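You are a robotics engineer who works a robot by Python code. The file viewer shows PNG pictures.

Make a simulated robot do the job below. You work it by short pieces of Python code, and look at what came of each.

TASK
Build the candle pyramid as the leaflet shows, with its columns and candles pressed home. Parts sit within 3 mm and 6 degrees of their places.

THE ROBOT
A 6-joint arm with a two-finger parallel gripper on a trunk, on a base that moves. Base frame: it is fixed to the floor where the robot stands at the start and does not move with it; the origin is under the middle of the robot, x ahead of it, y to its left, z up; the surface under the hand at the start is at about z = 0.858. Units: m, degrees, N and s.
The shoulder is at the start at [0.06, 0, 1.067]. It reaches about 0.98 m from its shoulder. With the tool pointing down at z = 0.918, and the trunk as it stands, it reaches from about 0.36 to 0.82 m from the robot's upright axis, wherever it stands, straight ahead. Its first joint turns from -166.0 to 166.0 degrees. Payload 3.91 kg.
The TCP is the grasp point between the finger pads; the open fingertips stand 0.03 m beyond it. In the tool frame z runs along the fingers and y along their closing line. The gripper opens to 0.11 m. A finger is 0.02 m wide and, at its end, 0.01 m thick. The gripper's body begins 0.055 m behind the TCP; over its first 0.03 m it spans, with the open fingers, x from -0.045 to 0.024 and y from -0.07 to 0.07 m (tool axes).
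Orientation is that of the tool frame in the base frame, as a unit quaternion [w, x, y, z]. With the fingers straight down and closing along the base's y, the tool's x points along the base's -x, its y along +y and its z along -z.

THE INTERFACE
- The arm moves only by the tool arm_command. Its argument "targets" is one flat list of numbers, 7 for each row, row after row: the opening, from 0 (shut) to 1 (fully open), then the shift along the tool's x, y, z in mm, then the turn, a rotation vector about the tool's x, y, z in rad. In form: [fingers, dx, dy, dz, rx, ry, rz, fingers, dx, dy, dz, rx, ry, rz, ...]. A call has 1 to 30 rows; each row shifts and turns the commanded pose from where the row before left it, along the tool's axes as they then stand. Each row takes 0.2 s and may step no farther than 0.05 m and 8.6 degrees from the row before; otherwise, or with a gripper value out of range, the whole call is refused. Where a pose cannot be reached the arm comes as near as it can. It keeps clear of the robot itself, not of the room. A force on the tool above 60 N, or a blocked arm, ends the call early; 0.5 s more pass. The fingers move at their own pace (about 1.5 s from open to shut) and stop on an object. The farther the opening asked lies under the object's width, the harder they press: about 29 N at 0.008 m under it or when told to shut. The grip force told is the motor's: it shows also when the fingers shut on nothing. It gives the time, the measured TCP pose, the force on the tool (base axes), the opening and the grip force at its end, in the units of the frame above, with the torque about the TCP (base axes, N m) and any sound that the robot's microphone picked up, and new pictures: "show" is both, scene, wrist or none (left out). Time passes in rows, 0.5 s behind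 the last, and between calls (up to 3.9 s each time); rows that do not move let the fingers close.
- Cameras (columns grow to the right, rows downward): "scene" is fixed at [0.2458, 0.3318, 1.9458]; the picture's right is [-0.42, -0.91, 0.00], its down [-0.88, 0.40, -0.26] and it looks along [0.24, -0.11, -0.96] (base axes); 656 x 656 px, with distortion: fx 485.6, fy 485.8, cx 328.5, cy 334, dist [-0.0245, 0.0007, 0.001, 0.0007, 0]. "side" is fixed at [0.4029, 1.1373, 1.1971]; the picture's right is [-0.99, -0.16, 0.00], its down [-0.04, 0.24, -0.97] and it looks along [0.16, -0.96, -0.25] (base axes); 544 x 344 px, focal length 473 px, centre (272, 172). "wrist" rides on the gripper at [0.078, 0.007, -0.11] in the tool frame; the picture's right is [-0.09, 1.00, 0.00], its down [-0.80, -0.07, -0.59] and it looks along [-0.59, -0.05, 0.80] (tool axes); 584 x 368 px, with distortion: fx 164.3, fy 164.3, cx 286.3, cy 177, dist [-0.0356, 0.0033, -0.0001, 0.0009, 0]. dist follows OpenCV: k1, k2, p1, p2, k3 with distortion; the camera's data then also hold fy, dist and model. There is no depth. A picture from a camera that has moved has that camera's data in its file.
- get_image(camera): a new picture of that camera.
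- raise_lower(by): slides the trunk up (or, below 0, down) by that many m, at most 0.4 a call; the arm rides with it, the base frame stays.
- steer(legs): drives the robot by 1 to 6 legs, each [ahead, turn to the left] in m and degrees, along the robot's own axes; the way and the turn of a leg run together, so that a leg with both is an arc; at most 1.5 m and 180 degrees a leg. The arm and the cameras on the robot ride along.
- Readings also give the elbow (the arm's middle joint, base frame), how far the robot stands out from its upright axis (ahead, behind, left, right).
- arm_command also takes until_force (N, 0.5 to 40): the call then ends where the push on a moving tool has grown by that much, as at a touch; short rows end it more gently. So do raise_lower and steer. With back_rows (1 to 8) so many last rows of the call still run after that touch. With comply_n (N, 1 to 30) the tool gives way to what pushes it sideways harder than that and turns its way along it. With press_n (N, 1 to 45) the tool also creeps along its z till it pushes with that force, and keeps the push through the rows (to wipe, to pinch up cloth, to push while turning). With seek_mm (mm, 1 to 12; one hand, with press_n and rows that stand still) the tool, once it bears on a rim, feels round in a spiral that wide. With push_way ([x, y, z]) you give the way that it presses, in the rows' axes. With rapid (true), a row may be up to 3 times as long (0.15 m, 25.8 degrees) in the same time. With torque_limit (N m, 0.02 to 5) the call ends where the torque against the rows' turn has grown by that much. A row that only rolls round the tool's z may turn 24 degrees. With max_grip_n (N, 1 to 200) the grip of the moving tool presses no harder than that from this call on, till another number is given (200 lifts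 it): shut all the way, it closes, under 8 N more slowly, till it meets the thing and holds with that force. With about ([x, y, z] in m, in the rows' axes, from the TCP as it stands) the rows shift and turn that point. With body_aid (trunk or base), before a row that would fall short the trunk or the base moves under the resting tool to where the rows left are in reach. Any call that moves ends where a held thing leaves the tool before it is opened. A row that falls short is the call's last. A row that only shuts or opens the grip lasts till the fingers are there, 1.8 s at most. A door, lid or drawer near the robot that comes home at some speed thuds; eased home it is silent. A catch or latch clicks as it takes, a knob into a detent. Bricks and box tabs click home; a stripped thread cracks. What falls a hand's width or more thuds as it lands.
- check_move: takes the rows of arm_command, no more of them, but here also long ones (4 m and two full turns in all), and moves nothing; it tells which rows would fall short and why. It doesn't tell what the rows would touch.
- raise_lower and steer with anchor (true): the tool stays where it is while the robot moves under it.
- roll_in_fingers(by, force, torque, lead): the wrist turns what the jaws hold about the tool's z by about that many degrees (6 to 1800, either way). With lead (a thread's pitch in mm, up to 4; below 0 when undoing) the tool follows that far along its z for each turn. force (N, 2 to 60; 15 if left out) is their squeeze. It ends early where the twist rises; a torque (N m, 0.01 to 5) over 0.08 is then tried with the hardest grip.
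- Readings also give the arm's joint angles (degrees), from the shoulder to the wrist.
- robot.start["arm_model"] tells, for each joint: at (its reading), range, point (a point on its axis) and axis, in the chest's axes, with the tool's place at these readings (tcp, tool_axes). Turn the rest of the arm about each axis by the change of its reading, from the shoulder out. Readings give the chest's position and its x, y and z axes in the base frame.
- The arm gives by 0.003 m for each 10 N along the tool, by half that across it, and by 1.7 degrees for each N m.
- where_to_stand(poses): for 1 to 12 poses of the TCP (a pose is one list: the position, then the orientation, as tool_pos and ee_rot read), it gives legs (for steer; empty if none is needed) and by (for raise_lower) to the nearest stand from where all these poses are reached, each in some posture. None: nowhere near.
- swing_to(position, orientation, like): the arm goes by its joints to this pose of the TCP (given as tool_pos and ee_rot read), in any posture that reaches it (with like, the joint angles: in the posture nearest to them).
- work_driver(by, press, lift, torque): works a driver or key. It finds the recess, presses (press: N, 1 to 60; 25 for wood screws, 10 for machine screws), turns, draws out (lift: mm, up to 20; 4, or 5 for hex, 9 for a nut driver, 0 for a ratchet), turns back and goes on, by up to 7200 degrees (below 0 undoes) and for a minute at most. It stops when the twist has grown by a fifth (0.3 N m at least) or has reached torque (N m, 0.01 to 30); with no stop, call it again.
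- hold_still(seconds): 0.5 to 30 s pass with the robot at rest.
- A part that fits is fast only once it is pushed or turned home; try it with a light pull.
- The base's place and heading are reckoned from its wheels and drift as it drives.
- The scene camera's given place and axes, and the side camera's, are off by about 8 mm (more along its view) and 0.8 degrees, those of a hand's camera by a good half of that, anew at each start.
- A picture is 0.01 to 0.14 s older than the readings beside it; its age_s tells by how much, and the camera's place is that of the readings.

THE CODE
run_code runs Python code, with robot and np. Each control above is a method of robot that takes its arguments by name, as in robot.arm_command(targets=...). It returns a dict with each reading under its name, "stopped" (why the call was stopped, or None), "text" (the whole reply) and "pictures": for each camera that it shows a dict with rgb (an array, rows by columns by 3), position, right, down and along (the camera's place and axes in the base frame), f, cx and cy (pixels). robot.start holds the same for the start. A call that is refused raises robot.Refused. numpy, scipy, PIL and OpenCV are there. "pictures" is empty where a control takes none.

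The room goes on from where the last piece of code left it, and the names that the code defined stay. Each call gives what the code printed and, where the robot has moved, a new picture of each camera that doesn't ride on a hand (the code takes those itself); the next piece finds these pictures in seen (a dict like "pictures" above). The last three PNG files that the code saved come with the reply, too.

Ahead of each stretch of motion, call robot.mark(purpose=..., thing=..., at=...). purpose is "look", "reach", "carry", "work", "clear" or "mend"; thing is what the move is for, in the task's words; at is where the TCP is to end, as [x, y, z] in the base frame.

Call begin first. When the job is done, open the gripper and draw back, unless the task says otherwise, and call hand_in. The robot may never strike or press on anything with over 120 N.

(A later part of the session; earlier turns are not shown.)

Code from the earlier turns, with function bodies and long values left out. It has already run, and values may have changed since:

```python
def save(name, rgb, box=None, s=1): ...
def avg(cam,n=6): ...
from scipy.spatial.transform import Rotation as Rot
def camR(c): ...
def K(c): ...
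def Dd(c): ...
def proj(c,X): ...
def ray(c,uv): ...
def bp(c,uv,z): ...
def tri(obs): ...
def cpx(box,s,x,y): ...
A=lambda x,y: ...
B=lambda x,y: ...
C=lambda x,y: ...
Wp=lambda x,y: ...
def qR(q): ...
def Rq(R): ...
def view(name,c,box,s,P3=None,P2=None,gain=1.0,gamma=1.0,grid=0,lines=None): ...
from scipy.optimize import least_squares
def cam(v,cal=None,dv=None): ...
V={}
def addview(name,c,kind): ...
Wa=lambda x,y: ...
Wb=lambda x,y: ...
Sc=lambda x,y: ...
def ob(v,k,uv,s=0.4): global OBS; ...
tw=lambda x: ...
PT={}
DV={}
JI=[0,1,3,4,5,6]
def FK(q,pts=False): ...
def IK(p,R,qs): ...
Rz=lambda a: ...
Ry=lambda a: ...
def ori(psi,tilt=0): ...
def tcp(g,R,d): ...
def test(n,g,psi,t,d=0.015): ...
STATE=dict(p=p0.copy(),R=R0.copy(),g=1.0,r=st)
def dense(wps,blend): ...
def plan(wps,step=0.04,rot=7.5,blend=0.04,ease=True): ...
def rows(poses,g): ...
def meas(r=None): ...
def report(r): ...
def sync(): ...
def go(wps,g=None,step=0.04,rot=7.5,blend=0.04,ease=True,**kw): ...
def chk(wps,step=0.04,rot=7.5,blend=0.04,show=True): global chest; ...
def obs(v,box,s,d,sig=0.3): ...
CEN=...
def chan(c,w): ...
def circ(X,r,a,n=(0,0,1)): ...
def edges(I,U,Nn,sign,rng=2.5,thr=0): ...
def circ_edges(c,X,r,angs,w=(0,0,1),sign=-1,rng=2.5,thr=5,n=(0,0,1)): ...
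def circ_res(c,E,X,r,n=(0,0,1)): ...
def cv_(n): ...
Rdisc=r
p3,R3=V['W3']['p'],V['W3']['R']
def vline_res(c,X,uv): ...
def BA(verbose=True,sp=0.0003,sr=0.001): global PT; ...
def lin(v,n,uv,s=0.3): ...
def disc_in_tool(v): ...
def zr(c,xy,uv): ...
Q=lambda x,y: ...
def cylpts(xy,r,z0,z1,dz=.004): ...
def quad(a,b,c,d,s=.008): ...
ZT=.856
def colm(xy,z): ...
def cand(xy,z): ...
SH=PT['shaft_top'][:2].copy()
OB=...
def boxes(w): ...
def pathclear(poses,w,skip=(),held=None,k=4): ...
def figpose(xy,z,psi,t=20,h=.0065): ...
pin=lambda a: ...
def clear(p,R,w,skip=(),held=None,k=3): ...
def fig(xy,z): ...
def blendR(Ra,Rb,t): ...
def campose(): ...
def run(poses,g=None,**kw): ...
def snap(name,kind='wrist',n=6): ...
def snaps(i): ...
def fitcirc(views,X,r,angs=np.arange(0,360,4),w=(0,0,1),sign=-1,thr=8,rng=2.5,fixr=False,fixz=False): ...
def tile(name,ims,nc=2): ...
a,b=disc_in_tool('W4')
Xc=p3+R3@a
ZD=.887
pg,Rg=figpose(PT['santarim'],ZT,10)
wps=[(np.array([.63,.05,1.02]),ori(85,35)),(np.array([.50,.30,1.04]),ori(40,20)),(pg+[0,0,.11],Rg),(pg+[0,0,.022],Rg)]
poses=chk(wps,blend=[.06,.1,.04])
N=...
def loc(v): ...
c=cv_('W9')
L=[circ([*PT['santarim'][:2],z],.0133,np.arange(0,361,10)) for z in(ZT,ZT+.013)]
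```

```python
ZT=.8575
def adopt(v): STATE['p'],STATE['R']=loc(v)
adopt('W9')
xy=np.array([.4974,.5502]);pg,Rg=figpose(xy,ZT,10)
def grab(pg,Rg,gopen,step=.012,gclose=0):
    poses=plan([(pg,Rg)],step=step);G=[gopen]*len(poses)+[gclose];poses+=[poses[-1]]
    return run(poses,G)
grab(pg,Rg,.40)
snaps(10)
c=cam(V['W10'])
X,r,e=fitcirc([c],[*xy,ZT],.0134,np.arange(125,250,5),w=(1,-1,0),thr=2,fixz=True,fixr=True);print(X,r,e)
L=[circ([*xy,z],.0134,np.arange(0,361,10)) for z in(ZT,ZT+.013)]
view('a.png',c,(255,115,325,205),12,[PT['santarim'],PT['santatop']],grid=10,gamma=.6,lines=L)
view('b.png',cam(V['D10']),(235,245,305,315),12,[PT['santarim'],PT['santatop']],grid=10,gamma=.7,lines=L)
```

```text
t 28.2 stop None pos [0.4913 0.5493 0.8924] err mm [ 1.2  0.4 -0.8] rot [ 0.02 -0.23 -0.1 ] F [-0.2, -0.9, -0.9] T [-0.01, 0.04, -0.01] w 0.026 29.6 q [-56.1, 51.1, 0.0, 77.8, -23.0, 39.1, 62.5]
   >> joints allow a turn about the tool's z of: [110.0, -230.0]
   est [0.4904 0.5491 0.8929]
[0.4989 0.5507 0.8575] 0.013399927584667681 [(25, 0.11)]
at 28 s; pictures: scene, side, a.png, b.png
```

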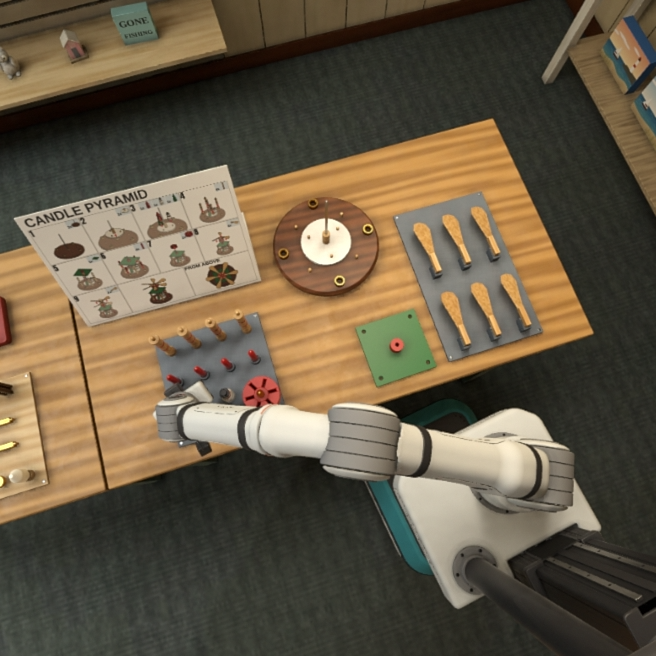

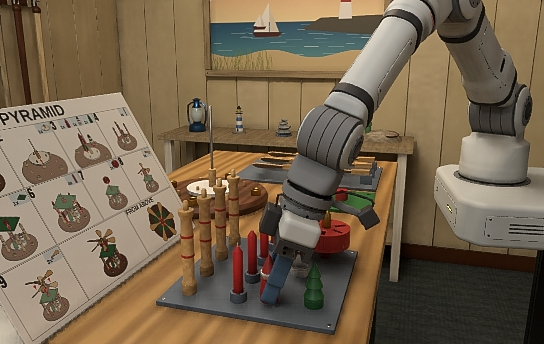

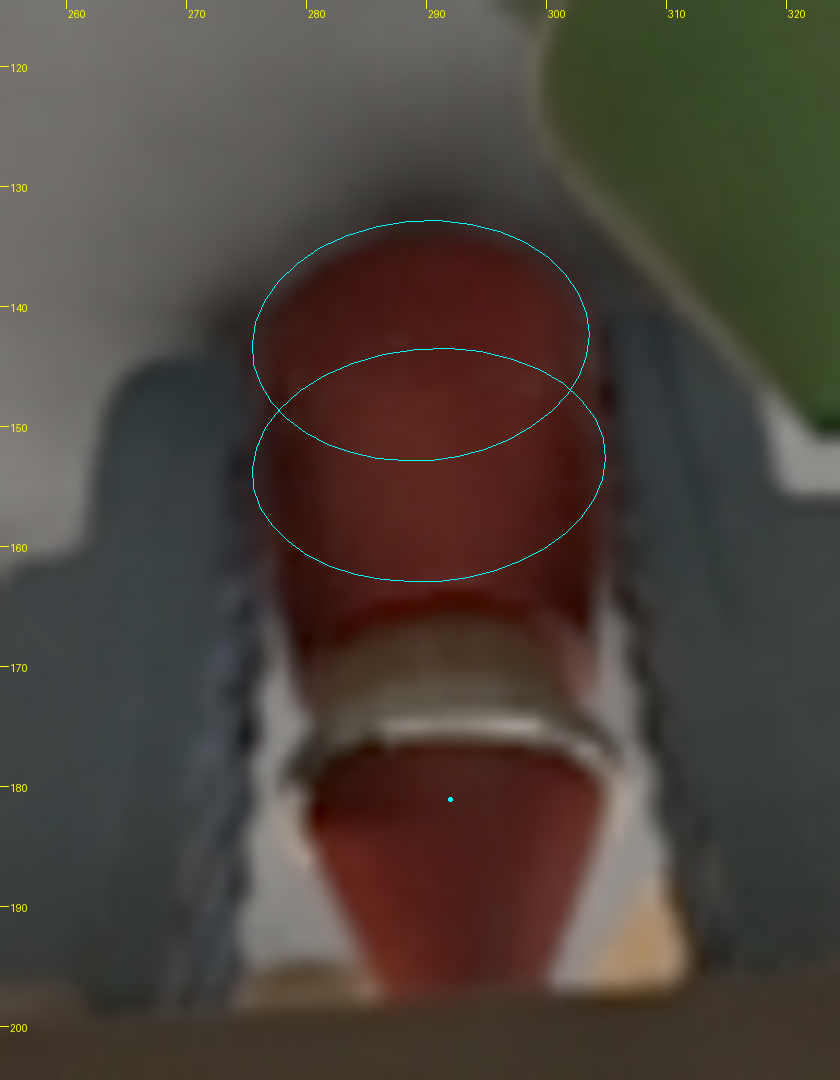

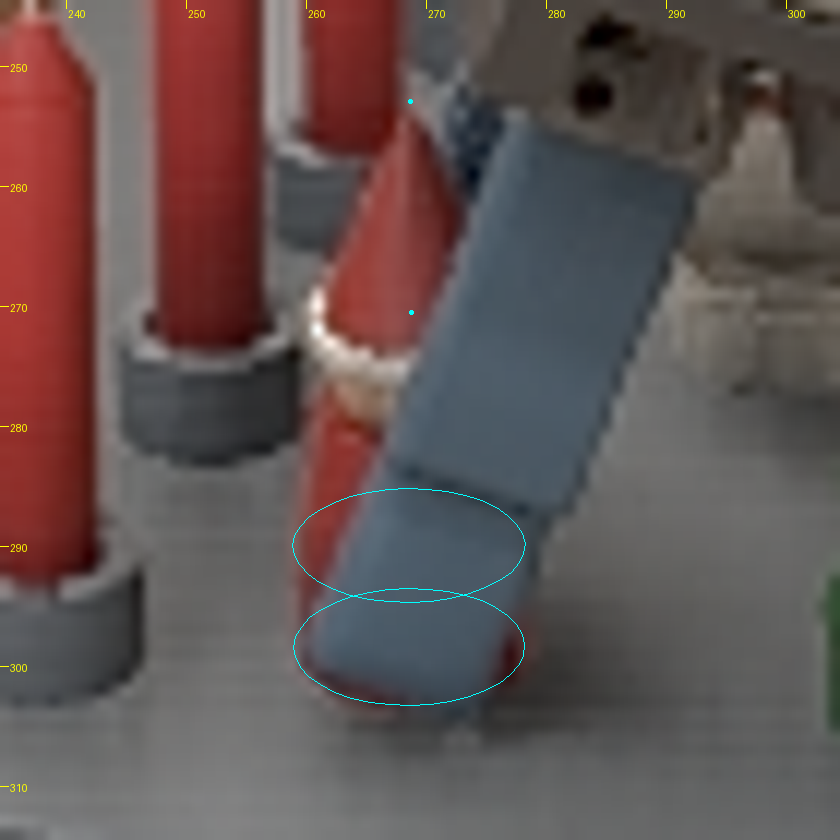

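```python
p,R=loc('W10')
F=[p+R@np.array(x) for x in[(.01,.023,.03),(-.01,.023,.03),(.01,.029,0),(-.01,.029,0)]]
view('a.png',cam(V['W10']),(110,0,450,210),4.5,[PT[n] for n in N],grid=10,gamma=.7)
view('b.png',cam(V['D10']),(250,275,290,315),20,F,grid=10,gamma=.7)
```

```text
at 28 s; pictures: a.png, b.png
```

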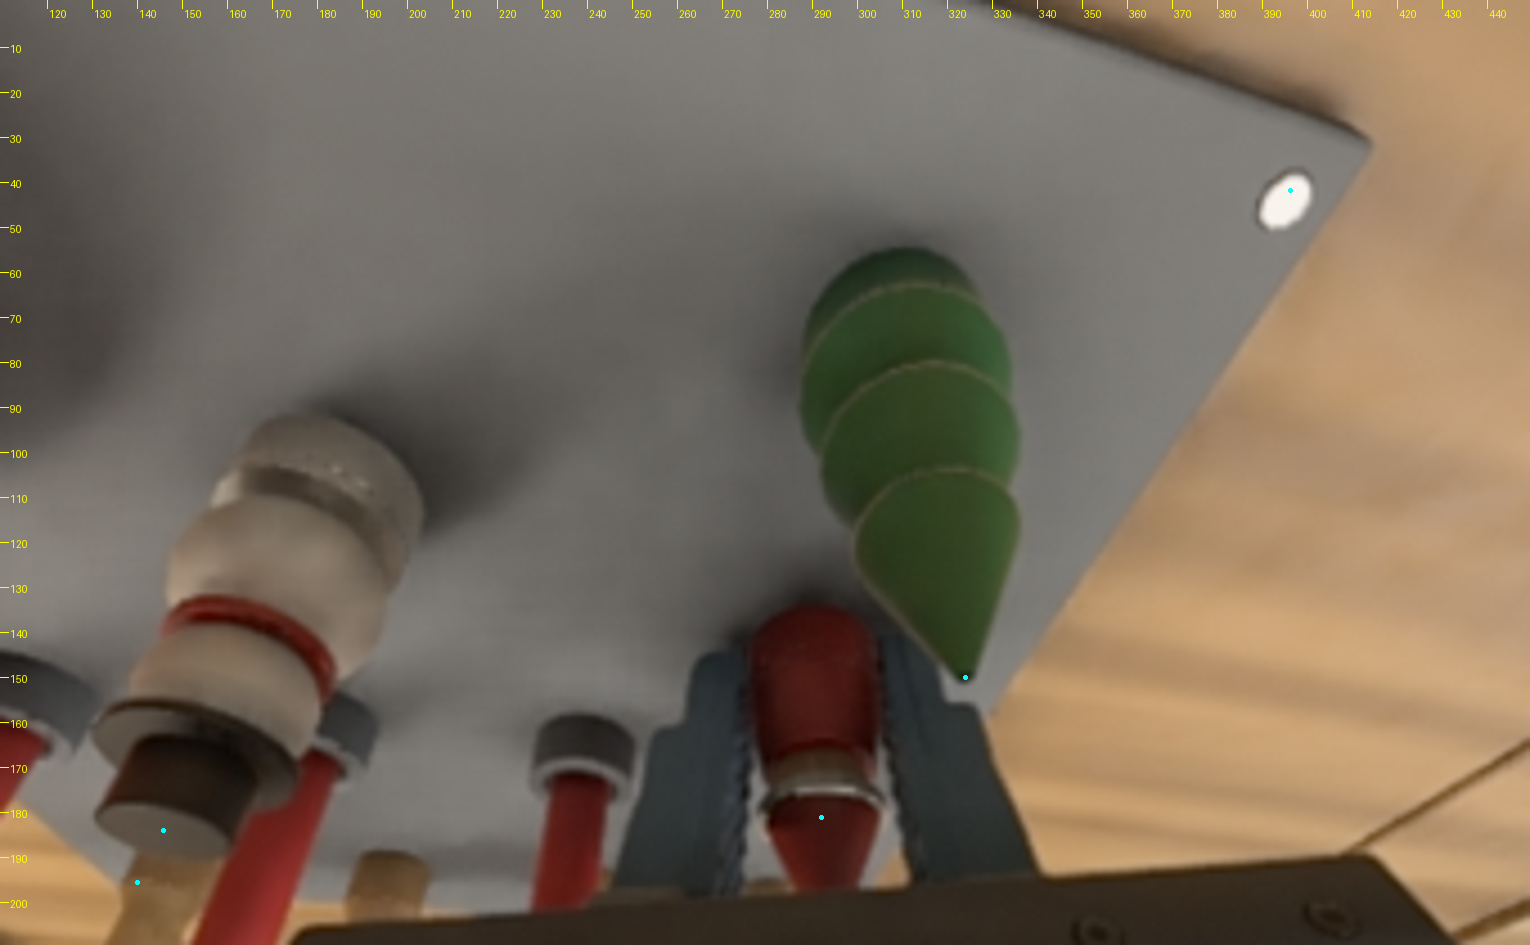

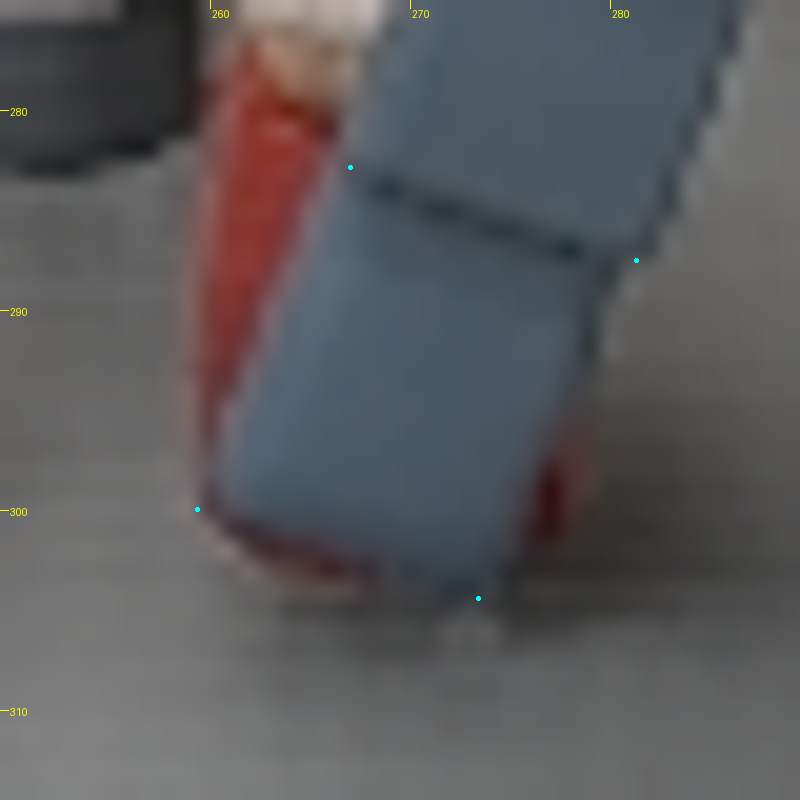

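```python
obs('W10',(110,0),4.5,dict(scrA=(1285,202),treetop=(965,680),snowtop=(164,829)),0.4)
BA(['santa','snow','tree'],sp=0.0006,sr=0.0017)
adopt('W10');p,R=loc('W10');print(p)
c=cv_('W10');print(fitcirc([c],[*xy,ZT],.0134,np.arange(125,250,5),w=(1,-1,0),thr=2,fixz=True,fixr=True))
```

```text
rms 0.6348401212287449 fix [ 0.3  0.6  0.   0.4 -0.   0.7 -0.3  1.3  1.4 -0.4 -0.3  0.3 -0.7 -1.1  0.9  0.   0.2  0.  -0.7 -0.8 -0.2 -0.6 -0.9  0.6 -0.8 -1.9] [ 0.6 -1.6  1.4  0.4 -1.5 -0.9 -1.7  0.6] [-0.4  0.9 -1.2 -0.3]
scene [4.4 2.2 9.4] [-0.27  1.08 -0.54] sd [2.4 2.3 1.2] [0.12 0.13 0.07]
side [-3.2 -1.7 -5.7] [ 0.11 -0.05 -0.33] sd [1.3 1.4 1.3] [0.07 0.09 0.07]
wrist [-3.7 -4.3 -0.3] [-0.21 -0.76  0.29] sd [0.4 0.4 0.4] [0.07 0.08 0.07]
S0 44 rms 0.26 [] 
D0 37 rms 0.38 [('cupback', [-1.8, 0.2])] 
W0 21 rms 0.23 [] ([-0.1, 0.3, 0.8], [0.05, 0.08, -0.02])
W1 21 rms 0.18 [] ([0.1, 0.1, -0.3], [-0.01, -0.03, 0.04])
W2 11 rms 0.18 [] ([0.4, -0.7, 0.0], [0.05, -0.07, 0.03])
W4 9 rms 0.19 [] ([0.1, -1.2, -0.2], [-0.06, 0.04, -0.04])
W6 6 rms 0.17 [] ([0.1, 0.5, 0.3], [-0.02, 0.04, -0.01])
W7 6 rms 0.19 [] ([-0.1, 0.6, 0.0], [-0.0, -0.05, 0.05])
W5 6 rms 0.34 [('cupleft', [-1.0, 0.1])] ([-0.6, 0.4, 0.4], [0.07, 0.01, -0.08])
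W8 14 rms 0.13 [] ([0.4, -0.1, 0.1], [0.01, 0.01, 0.02])
W9 5 rms 0.24 [] ([0.5, 0.2, -0.2], [0.03, -0.08, -0.11])
W10 3 rms 0.21 [] ([-0.4, 0.1, 0.1], [-0.02, 0.05, 0.09])
santarim [0.4973 0.5501 0.8996] [0.6 0.5 0.6]
santatop [0.4974 0.5501 0.9256] [0.6 0.5 0.6]
snowtop [0.463  0.4671 0.9237] [0.5 0.6 0.5]
treetop [0.4353 0.5556 0.9218] [0.5 0.5 0.5]
[0.49   0.5492 0.8931]
(array([0.4986, 0.5509, 0.8575]), np.float64(0.013399931042909768), [(25, 0.11)])
at 28 s; pictures: none, as the robot has not moved
```

```python
def sethold(X,p,R,r,h,name):
    global HIN,HAX,HELD,HR
    HIN=R.T@(np.array(X)-p);print('in hand',HIN);HIN[1]=0;HAX=R.T@np.array([0,0,1.]);HR=R.copy()
    e2=np.array([0,1.,0]);e1=np.cross(e2,HAX);HELD=(HIN+HAX*h/2,np.array([r*.9,r*.9,h/2]),np.stack([e1,e2,HAX],1));OB.pop(name,None)
def placepose(X,dpsi):
    R=Rz(dpsi)@HR; return np.array(X)-R@HIN,R
sethold([.4978,.5504,ZT],p,R,.014,.07,'santa')
ph,Rh=placepose([*PT['tA'][:2],.911],-90)
wps=[(p+[0,0,.115],R),(np.array([.53,.33,1.06]),Rz(-45)@R),(ph+[-.035,.02,.075],Rh),(ph+[0,0,.03],Rh),(ph,Rh)]
poses=chk(wps,blend=[.04,.1,.04,.02]);pc=pathclear(poses,.026,held=HELD,k=6);print(pc)
```

```text
in hand [ 0.0047 -0.0002  0.0361]
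0 [0.49   0.5492 0.9103] [-56.  50.  77. -22.  41.  61.] 0.0
3 [0.4944 0.5252 1.012 ] [-55.  41.  77. -20.  51.  61.] 0.0
6 [0.5135 0.4204 1.0385] [-49.  33.  87. -23.  54.  78.] 0.0
9 [0.5503 0.325  1.0503] [-40.  30.  90. -23.  58.  90.] 0.0
12 [0.6178 0.2459 1.0391] [-30.  35.  83. -22.  64. 100.] 0.0
15 [0.6964 0.1738 1.0119] [-21.  46.  67. -21.  72. 108.] 0.0
18 [0.7263 0.1556 0.9466] [-19.  54.  63. -21.  68. 108.] 0.0
every row is in reach
[(9.2, 'sleeve', 'tip-', 18), (15.2, 'shaft', 'box', 17), (15.7, 'tree', 'body', 0), (17.8, 'snow', 'body', 0), (19.1, 'cand1', 'held', 0), (24.0, 'disc', 'held', 18)]
at 28 s; pictures: scene, side
```

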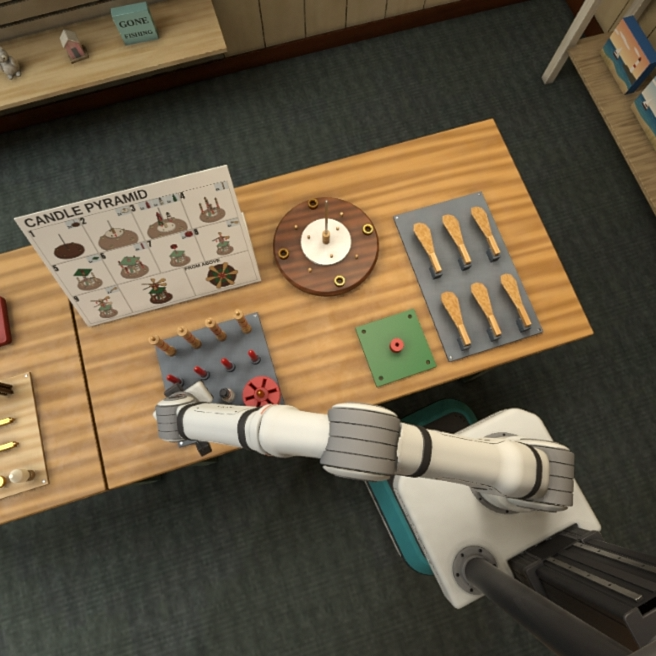

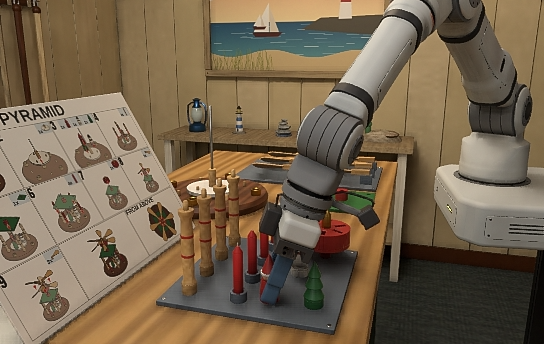

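```python
def soft(poses,d=.005): return [(STATE['p']+[0,0,d],STATE['R'])]+poses
robot.mark(purpose='carry',thing='Santa figure',at=list(ph-[0,0,.024]))
run(soft(poses),0);snaps(11)
N=[n for n in PT if n.startswith(('peg','cup','scr','tA','tB','tC','rh','bs'))]
p,R=loc('W11');Xb=p+R@HIN
L=[circ(Xb,.0134,np.arange(0,361,10)),circ([*SH,ZD],.06,np.arange(0,361,5))]
view('a.png',cam(V['W11']),(150,20,430,210),5.5,[PT[n] for n in N],grid=10,gamma=.7,lines=L)
view('b.png',cam(V['D11']),(165,130,255,210),12,[PT['tA']],grid=10,gamma=.7,lines=L)
```

```text
t 32.8 stop None pos [0.7261 0.1545 0.9483] err mm [-0.2 -1.1  1.7] rot [0.03 0.13 0.02] F [-0.3, 0.1, 0.3] T [0.01, -0.01, -0.01] w 0.026 29.2 q [-18.8, 53.4, 0.0, 63.7, -21.2, 67.6, 107.7]
   >> joints allow a turn about the tool's z of: [60.0, -280.0]
   est [0.726  0.155  0.9472]
at 33 s; pictures: scene, side, a.png, b.png
```

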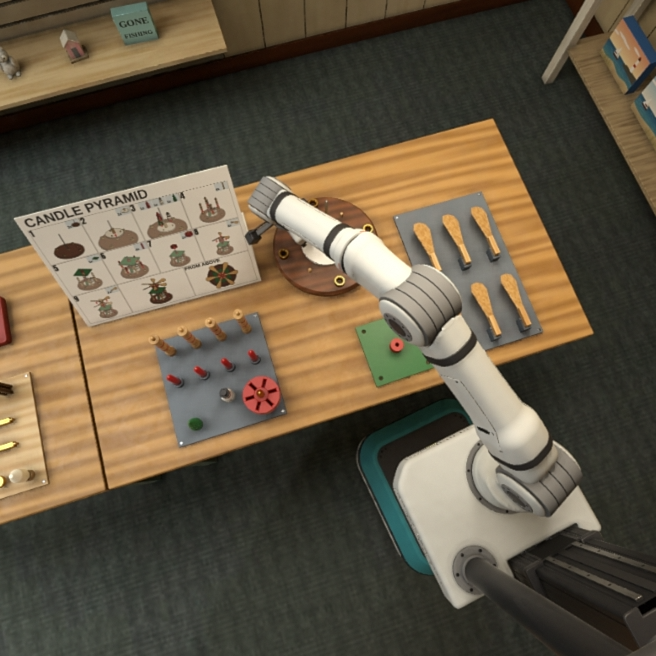

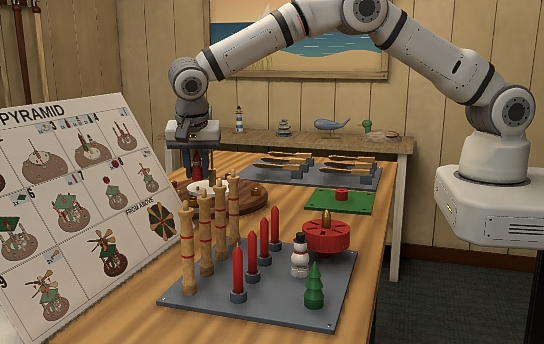

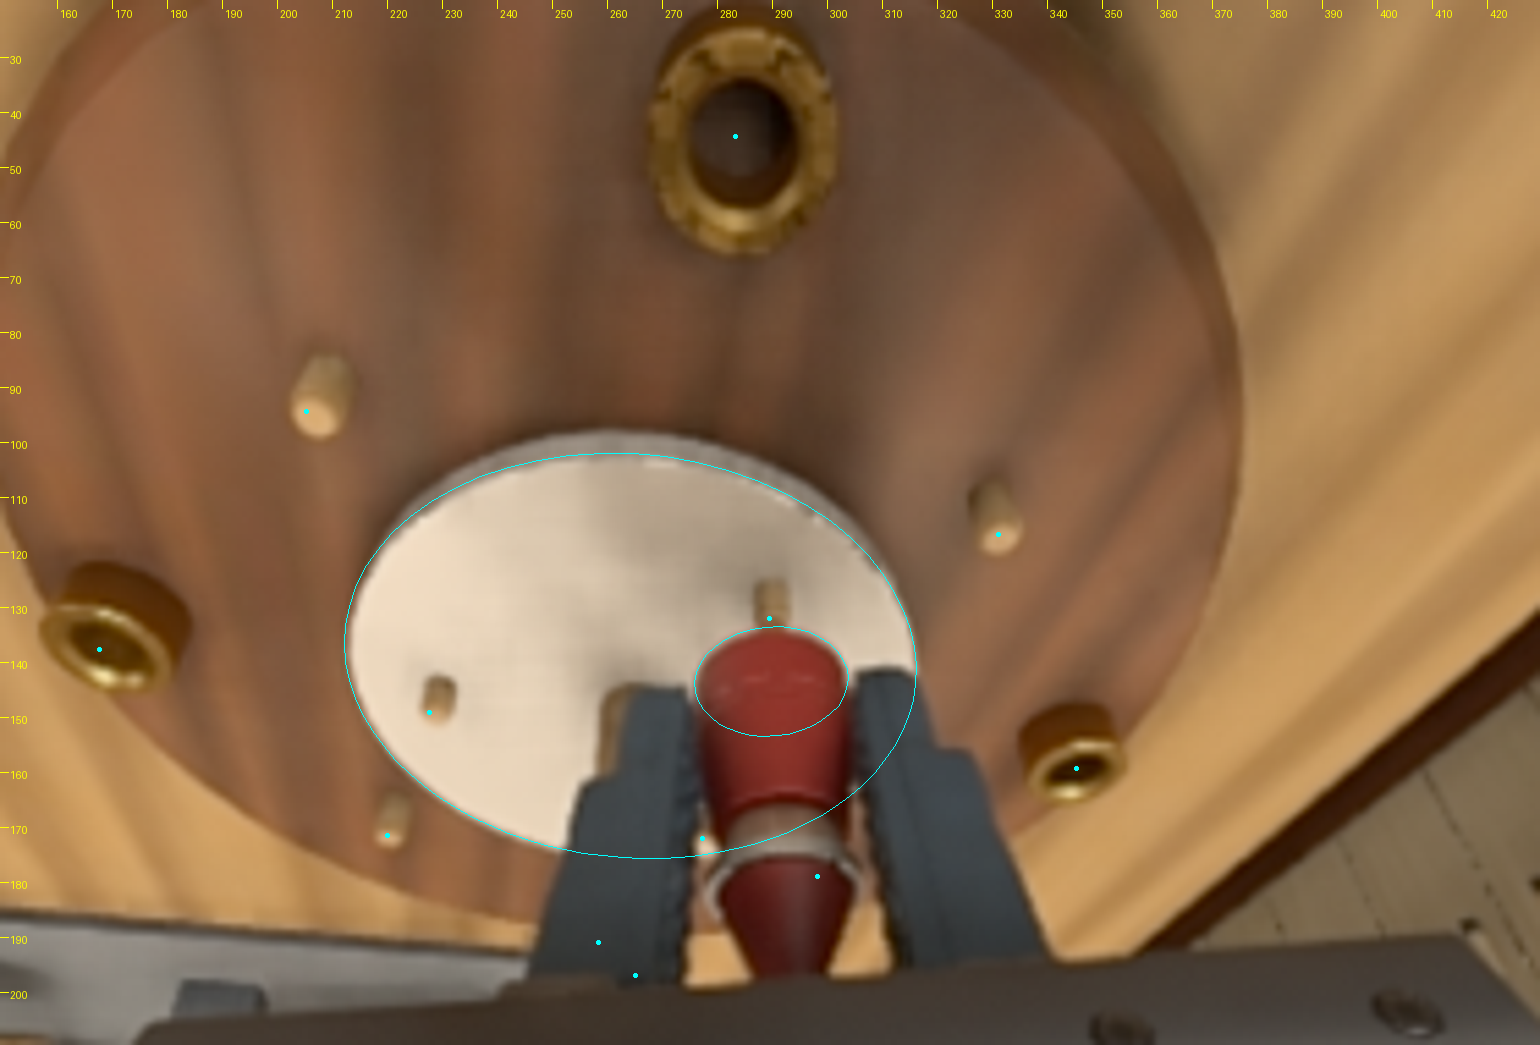

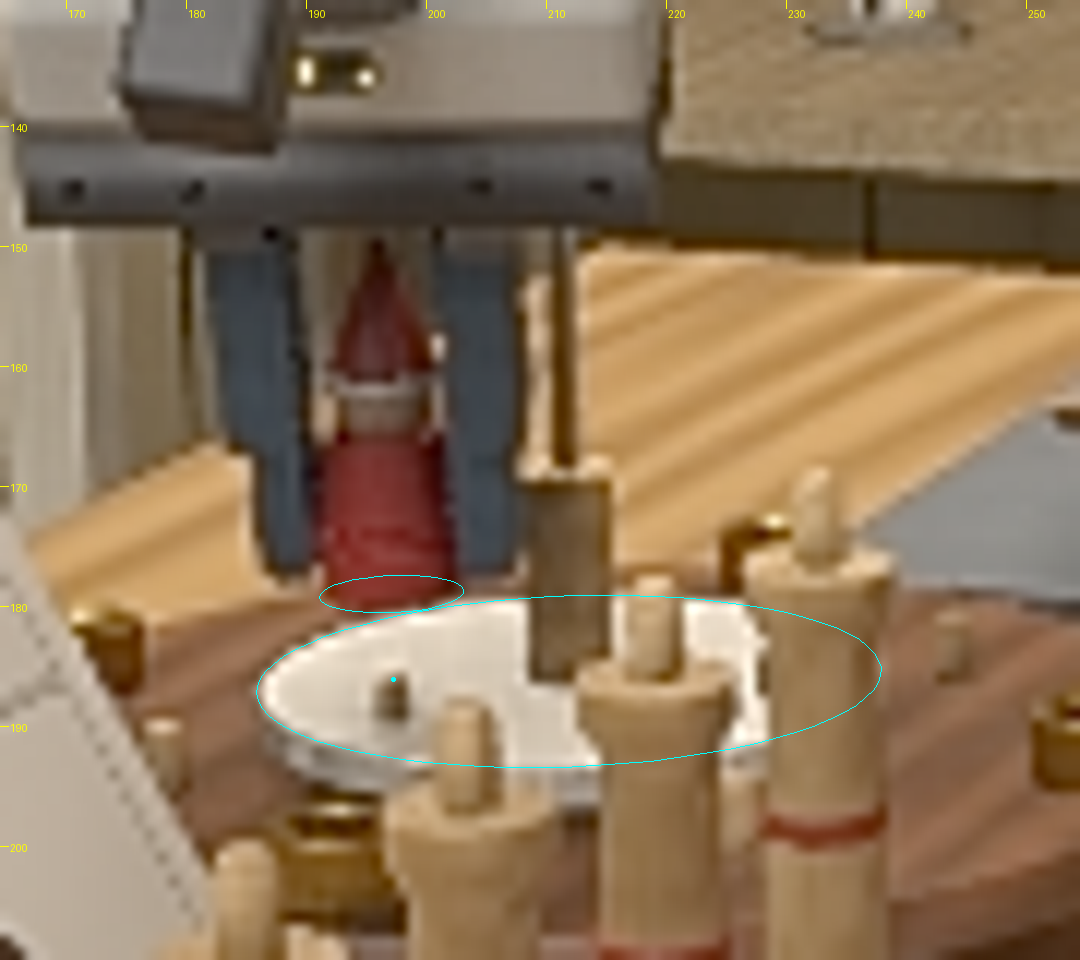

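```python
def pnp(v,d,box,s,circles=(),sp=.0008,sr=.002,sig=.35):
    names=list(d);U=np.array([cpx(box,s,*d[n]) for n in names]).reshape(-1,2);X=np.array([PT[n] for n in names]).reshape(-1,3);x=np.zeros(6)
    for it in range(3):
        c=cam(V[v],None,x);Es=[circ_edges(c,*ci) for ci in circles]
        def f(x):
            c=cam(V[v],None,x)
            return np.concatenate([((proj(c,X)-U)/sig).ravel() if len(names) else []]+[circ_res(c,E,ci[0],ci[1])/.6 for E,ci in zip(Es,circles) if len(E)]+[x/([sp]*3+[sr]*3)])
        so=least_squares(f,x,x_scale=.001,loss='cauchy',f_scale=1.5);x=so.x
    DV[v]=x;c=cam(V[v],None,x)
    print(v,'dv',np.round(x[:3]*1e3,2),np.round(np.degrees(x[3:]),2),{n:np.round(e,1).tolist() for n,e in zip(names,proj(c,X)-U)} if len(names) else '',[(len(E),round(float(np.median(np.abs(circ_res(c,E,ci[0],ci[1])))),2)) for E,ci in zip(Es,circles) if len(E)])
    return c
DISC=(np.array([*SH,ZD]),.060,np.arange(0,360,5),(0,0,1),-1,2.5,8)
d=dict(cupleft=(743,143),pegBL=(316,417),pegFL=(1000,538),cupback=(108,652),cupfront=(1077,771),pegBR=(391,838),tB=(437,711))
c=pnp('W11',d,(150,20),5.5,[DISC]);adopt('W11');p,R=loc('W11')
print('foot',p+R@HIN,'pin',PT['tA'])
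print(fitcirc([c],p+R@HIN,.0134,np.arange(30,150,5),w=(0,1,1),sign=1,thr=4,fixz=True,fixr=True))
L=[circ([*PT['tA'][:2],ZD],.003,np.arange(0,361,20)),circ(p+R@HIN,.0134,np.arange(0,361,10))]
view('a.png',c,(265,115,315,160),20,[PT['tA']],grid=5,gamma=.8,lines=L)
```

```text
W11 dv [-0.77  0.76  0.06] [0.06 0.03 0.02] {'cupleft': [-0.2, 0.2], 'pegBL': [124.6, 22.1], 'pegFL': [-124.8, -22.1], 'cupback': [176.4, 21.6], 'cupfront': [-176.7, -21.5], 'pegBR': [78.0, 7.3], 'tB': [48.8, 23.6]} [(51, 0.12)]
foot [0.7266 0.1481 0.9117] pin [0.7277 0.1478 0.8951]
(array([0.7267, 0.1472, 0.9117]), np.float64(0.01339999029871552), [(24, 0.05)])
at 33 s; pictures: a.png
```

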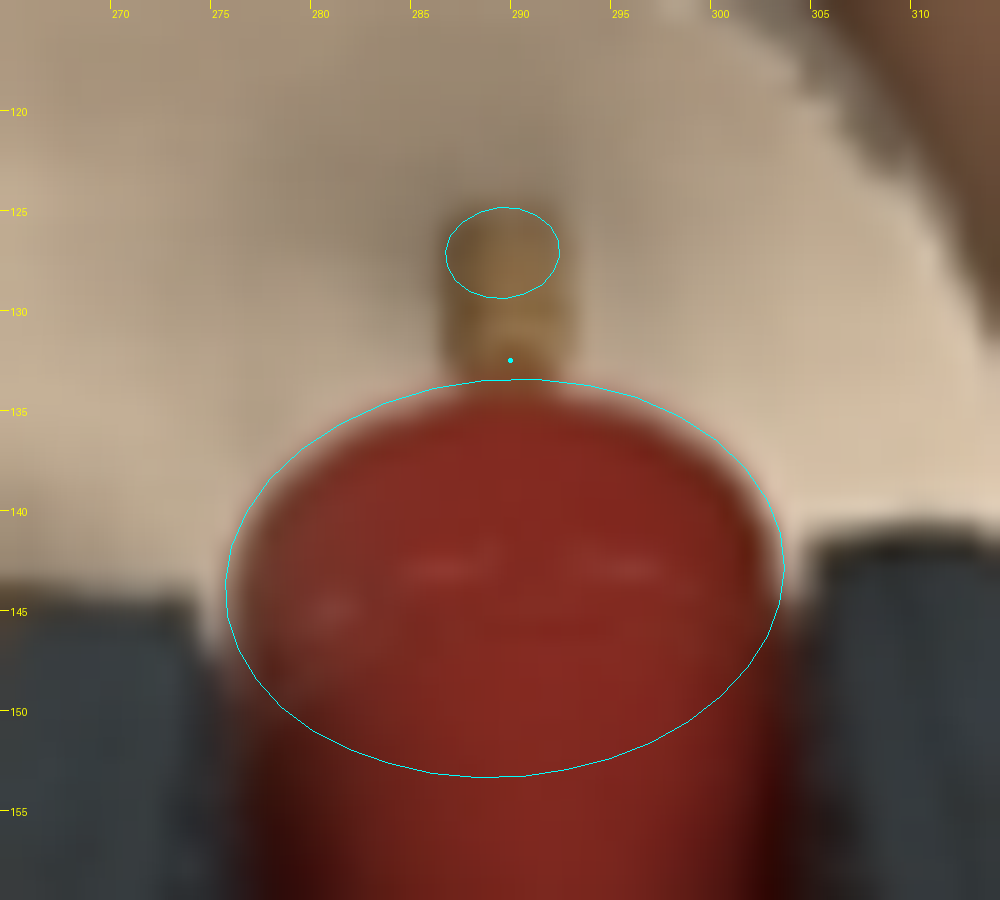

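```python
def assign(v,clicks,box,s,names=None):
    names=names or N;U=proj(cam(V[v]),[PT[n] for n in names]);d={}
    for xy_ in clicks:
        e=np.linalg.norm(U-cpx(box,s,*xy_),axis=1);k=np.argmin(e)
        if e[k]<6: d[names[k]]=xy_
        else: print('unmatched',xy_)
    return d
d=assign('W11',list(d.values()),(150,20),5.5)
c=pnp('W11',d,(150,20),5.5,[DISC]);adopt('W11');p,R=loc('W11')
obs('W11',(150,20),5.5,d,.35);lin('W11','tA',(289.9,129),.2)
Xf=fitcirc([c],p+R@HIN,.0131,np.arange(30,150,5),w=(0,1,1),sign=1,thr=4,fixz=True,fixr=True)[0]
print('foot',p+R@HIN,Xf,'pin',PT['tA'],proj(c,[*PT['tA'][:2],.89]))
```

```text
W11 dv [-0.77  0.93  0.42] [0.12 0.03 0.03] {'cupleft': [-0.2, 0.4], 'pegFL': [-0.2, -0.1], 'pegBL': [0.1, 0.1], 'cupfront': [-0.3, 0.0], 'cupback': [0.1, -0.1], 'pegFR': [0.1, -0.1], 'tC': [-0.3, 0.6]} [(50, 0.11)]
foot [0.7266 0.1483 0.912 ] [0.7267 0.1478 0.912 ] pin [0.7277 0.1478 0.8951] [[289.7391 129.0749]]
at 33 s; pictures: none, as the robot has not moved
```

```python
def insert(dxy,zs,R=None,**kw):
    p,R0_=STATE['p'].copy(),STATE['R'].copy();R=R0_ if R is None else R
    poses=[(p+[dxy[0],dxy[1],-z],R) for z in zs]
    r=run(poses,0,**kw);print('   went down %.1f mm, xy'%((p[2]-STATE['p'][2])*1e3),np.round((STATE['p']-p)[:2]*1e3,1));return r
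insert([.0010,-.0002],[.004,.009,.013,.016,.019,.022,.025,.028,.030],until_force=6,comply_n=2)
snaps(12);p,R=loc('W12');print(p+R@HIN)
L=[circ([*PT['tA'][:2],ZD],.0131,np.arange(0,361,10)),circ([*SH,ZD],.06,np.arange(0,361,5))]
view('a.png',cam(V['W12']),(150,20,430,210),5.5,[PT[n] for n in N],grid=10,gamma=.7,lines=L)
view('b.png',cam(V['D12']),(165,130,255,210),12,[PT['tA']],grid=10,gamma=.7,lines=L)
```

```text
t 35.1 stop stopped in row 9: the force on the tool changed by as much as was asked; the commanded pose now lies on the row's line, as far along as the tool got pos [0.7274 0.1541 0.9226] err mm [ 1.1 -1.7  5. ] rot [-0.19 -0.01  0.01] F [0.4, -0.3, 1.8] T [-0.04, -0.01, 0.01] w 0.026 28.6 q [-18.8, 55.3, 0.0, 64.0, -21.7, 65.4, 108.6]
   >> joints allow a turn about the tool's z of: [60.0, -280.0] | stopped in row 9: the force on the tool changed by as much as was asked; the commanded pose now lies on the row's line, as far along as the tool got
   est [0.7273 0.1544 0.9224]
   went down 25.2 mm, xy [ 2.  -1.6]
[0.7286 0.1467 0.8869]
at 35 s; pictures: scene, side, a.png, b.png
```

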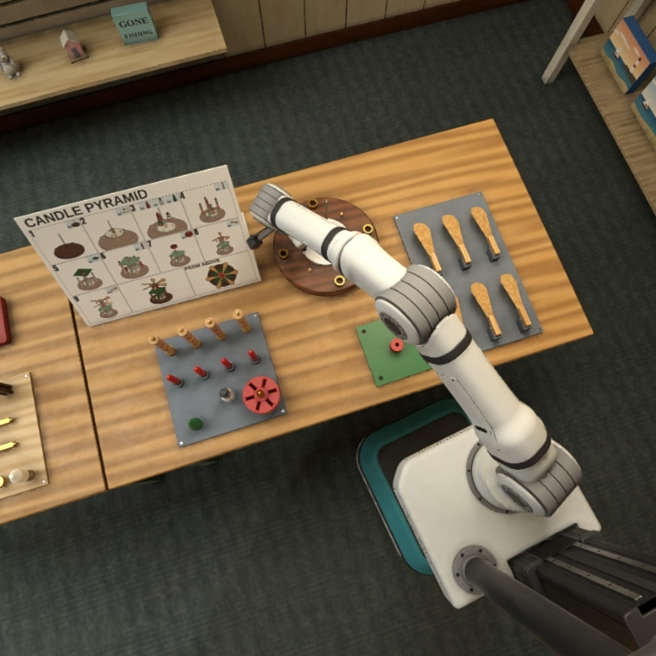

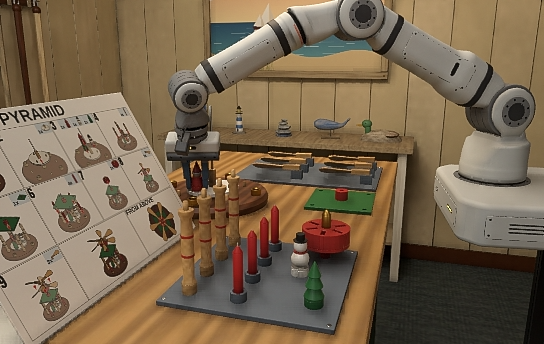

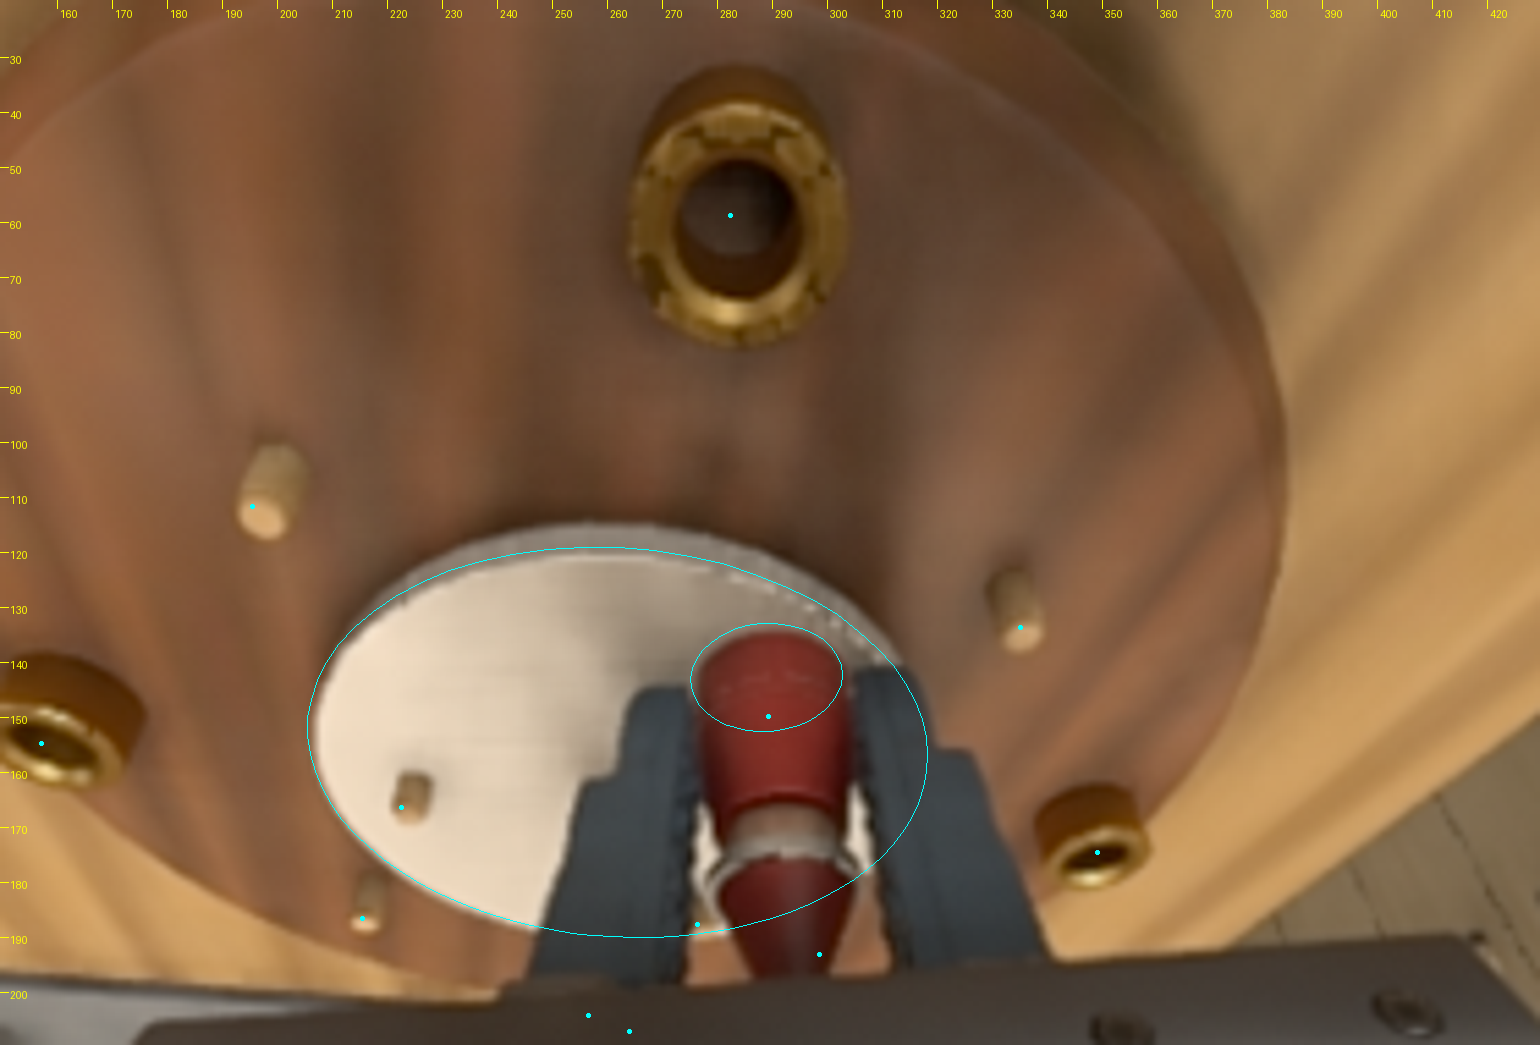

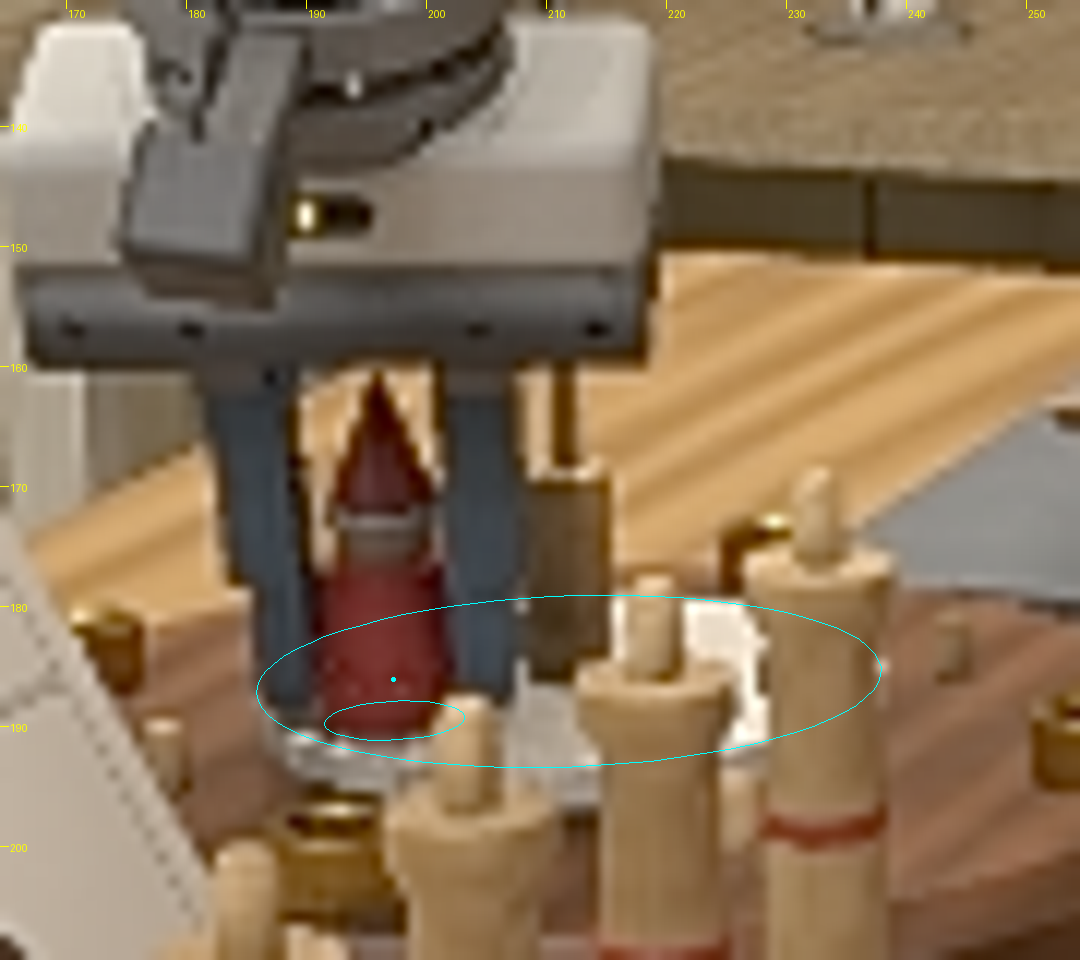

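```python
pnp('W12',{},(0,0),1,[DISC]);adopt('W12')
OB['santa']=fig(PT['tA'],ZD)
for n,k in(('snow','snowtop'),('tree','treetop')): OB[n]=fig(PT[k],ZT)
def leave(wps,g1,g2,nhold=4,blend=.04,thr=3,skip=(),step=.04,dry=False,mark=None):
    poses=[(STATE['p'],STATE['R'])]+plan(wps,blend=blend,step=step);G=np.array([g1]*(1+nhold)+[g2]*(len(poses)-1-nhold))
    pc=pathclear(poses,G*.11,skip,k=5);print(len(poses),pc)
    q=np.array(STATE['r']['joint angles'],float);worst=0;Q_=[]
    for p,R in poses: q,e=IK(p,R,q);worst=max(worst,e);Q_.append(q[JI])
    print('ik',round(worst,1),np.round(np.min(Q_,0)),np.round(np.max(Q_,0)),'max step',np.round(np.abs(np.diff(Q_,axis=0)).max(0)))
    if dry or pc[0][0]<thr or worst>2: print('NOT RUN');return poses,G
    if mark: robot.mark(**mark)
    run(poses,G);return poses,G
p,R=STATE['p'],STATE['R']
pg,Rg=figpose(PT['snowtop'],ZT,58)
wps=[(p+[-.008,.012,.085],R),(np.array([.60,.24,1.06]),ori(-25,20)),(pg+[0,0,.12],Rg),(pg+[0,0,.022],Rg)]
_=leave(wps,.34,.40,blend=[.03,.1,.04],mark=dict(purpose='reach',thing='snowman figure',at=list(pg)))
snaps(13)
N=[n for n in PT if n.startswith(('peg','cup','scr','cand','col','hub','snow','tree','tB','tC'))]
L=[circ([*PT['snowtop'][:2],ZT],.0135,np.arange(0,361,10))]
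view('a.png',cam(V['W13']),(110,0,450,210),4.5,[PT[n] for n in N],grid=10,gamma=.7,lines=L)
view('b.png',cam(V['S13']),(265,185,385,305),9,[PT['tB'],PT['tC'],PT['tA']+[0,0,.034]],grid=10,gamma=.8)
```

```text
W12 dv [-1.34  0.42 -0.94] [ 0.03 -0.02 -0.01]  [(42, 0.11)]
25 [(2.8, 'disc', 'tip+', 0), (3.1, 'santa', 'tip+', 1), (7.2, 'sleeve', 'tip-', 0), (8.0, 'snow', 'tip-', 24), (10.5, 'pegBL', 'tip+', 0)]
ik 0.0 [-48.  24.  63. -23.  21. -18.] [-19.  55. 102.   9.  71. 109.] max step [2. 4. 5. 4. 5. 9.]
NOT RUN
at 35 s; pictures: a.png, b.png
```

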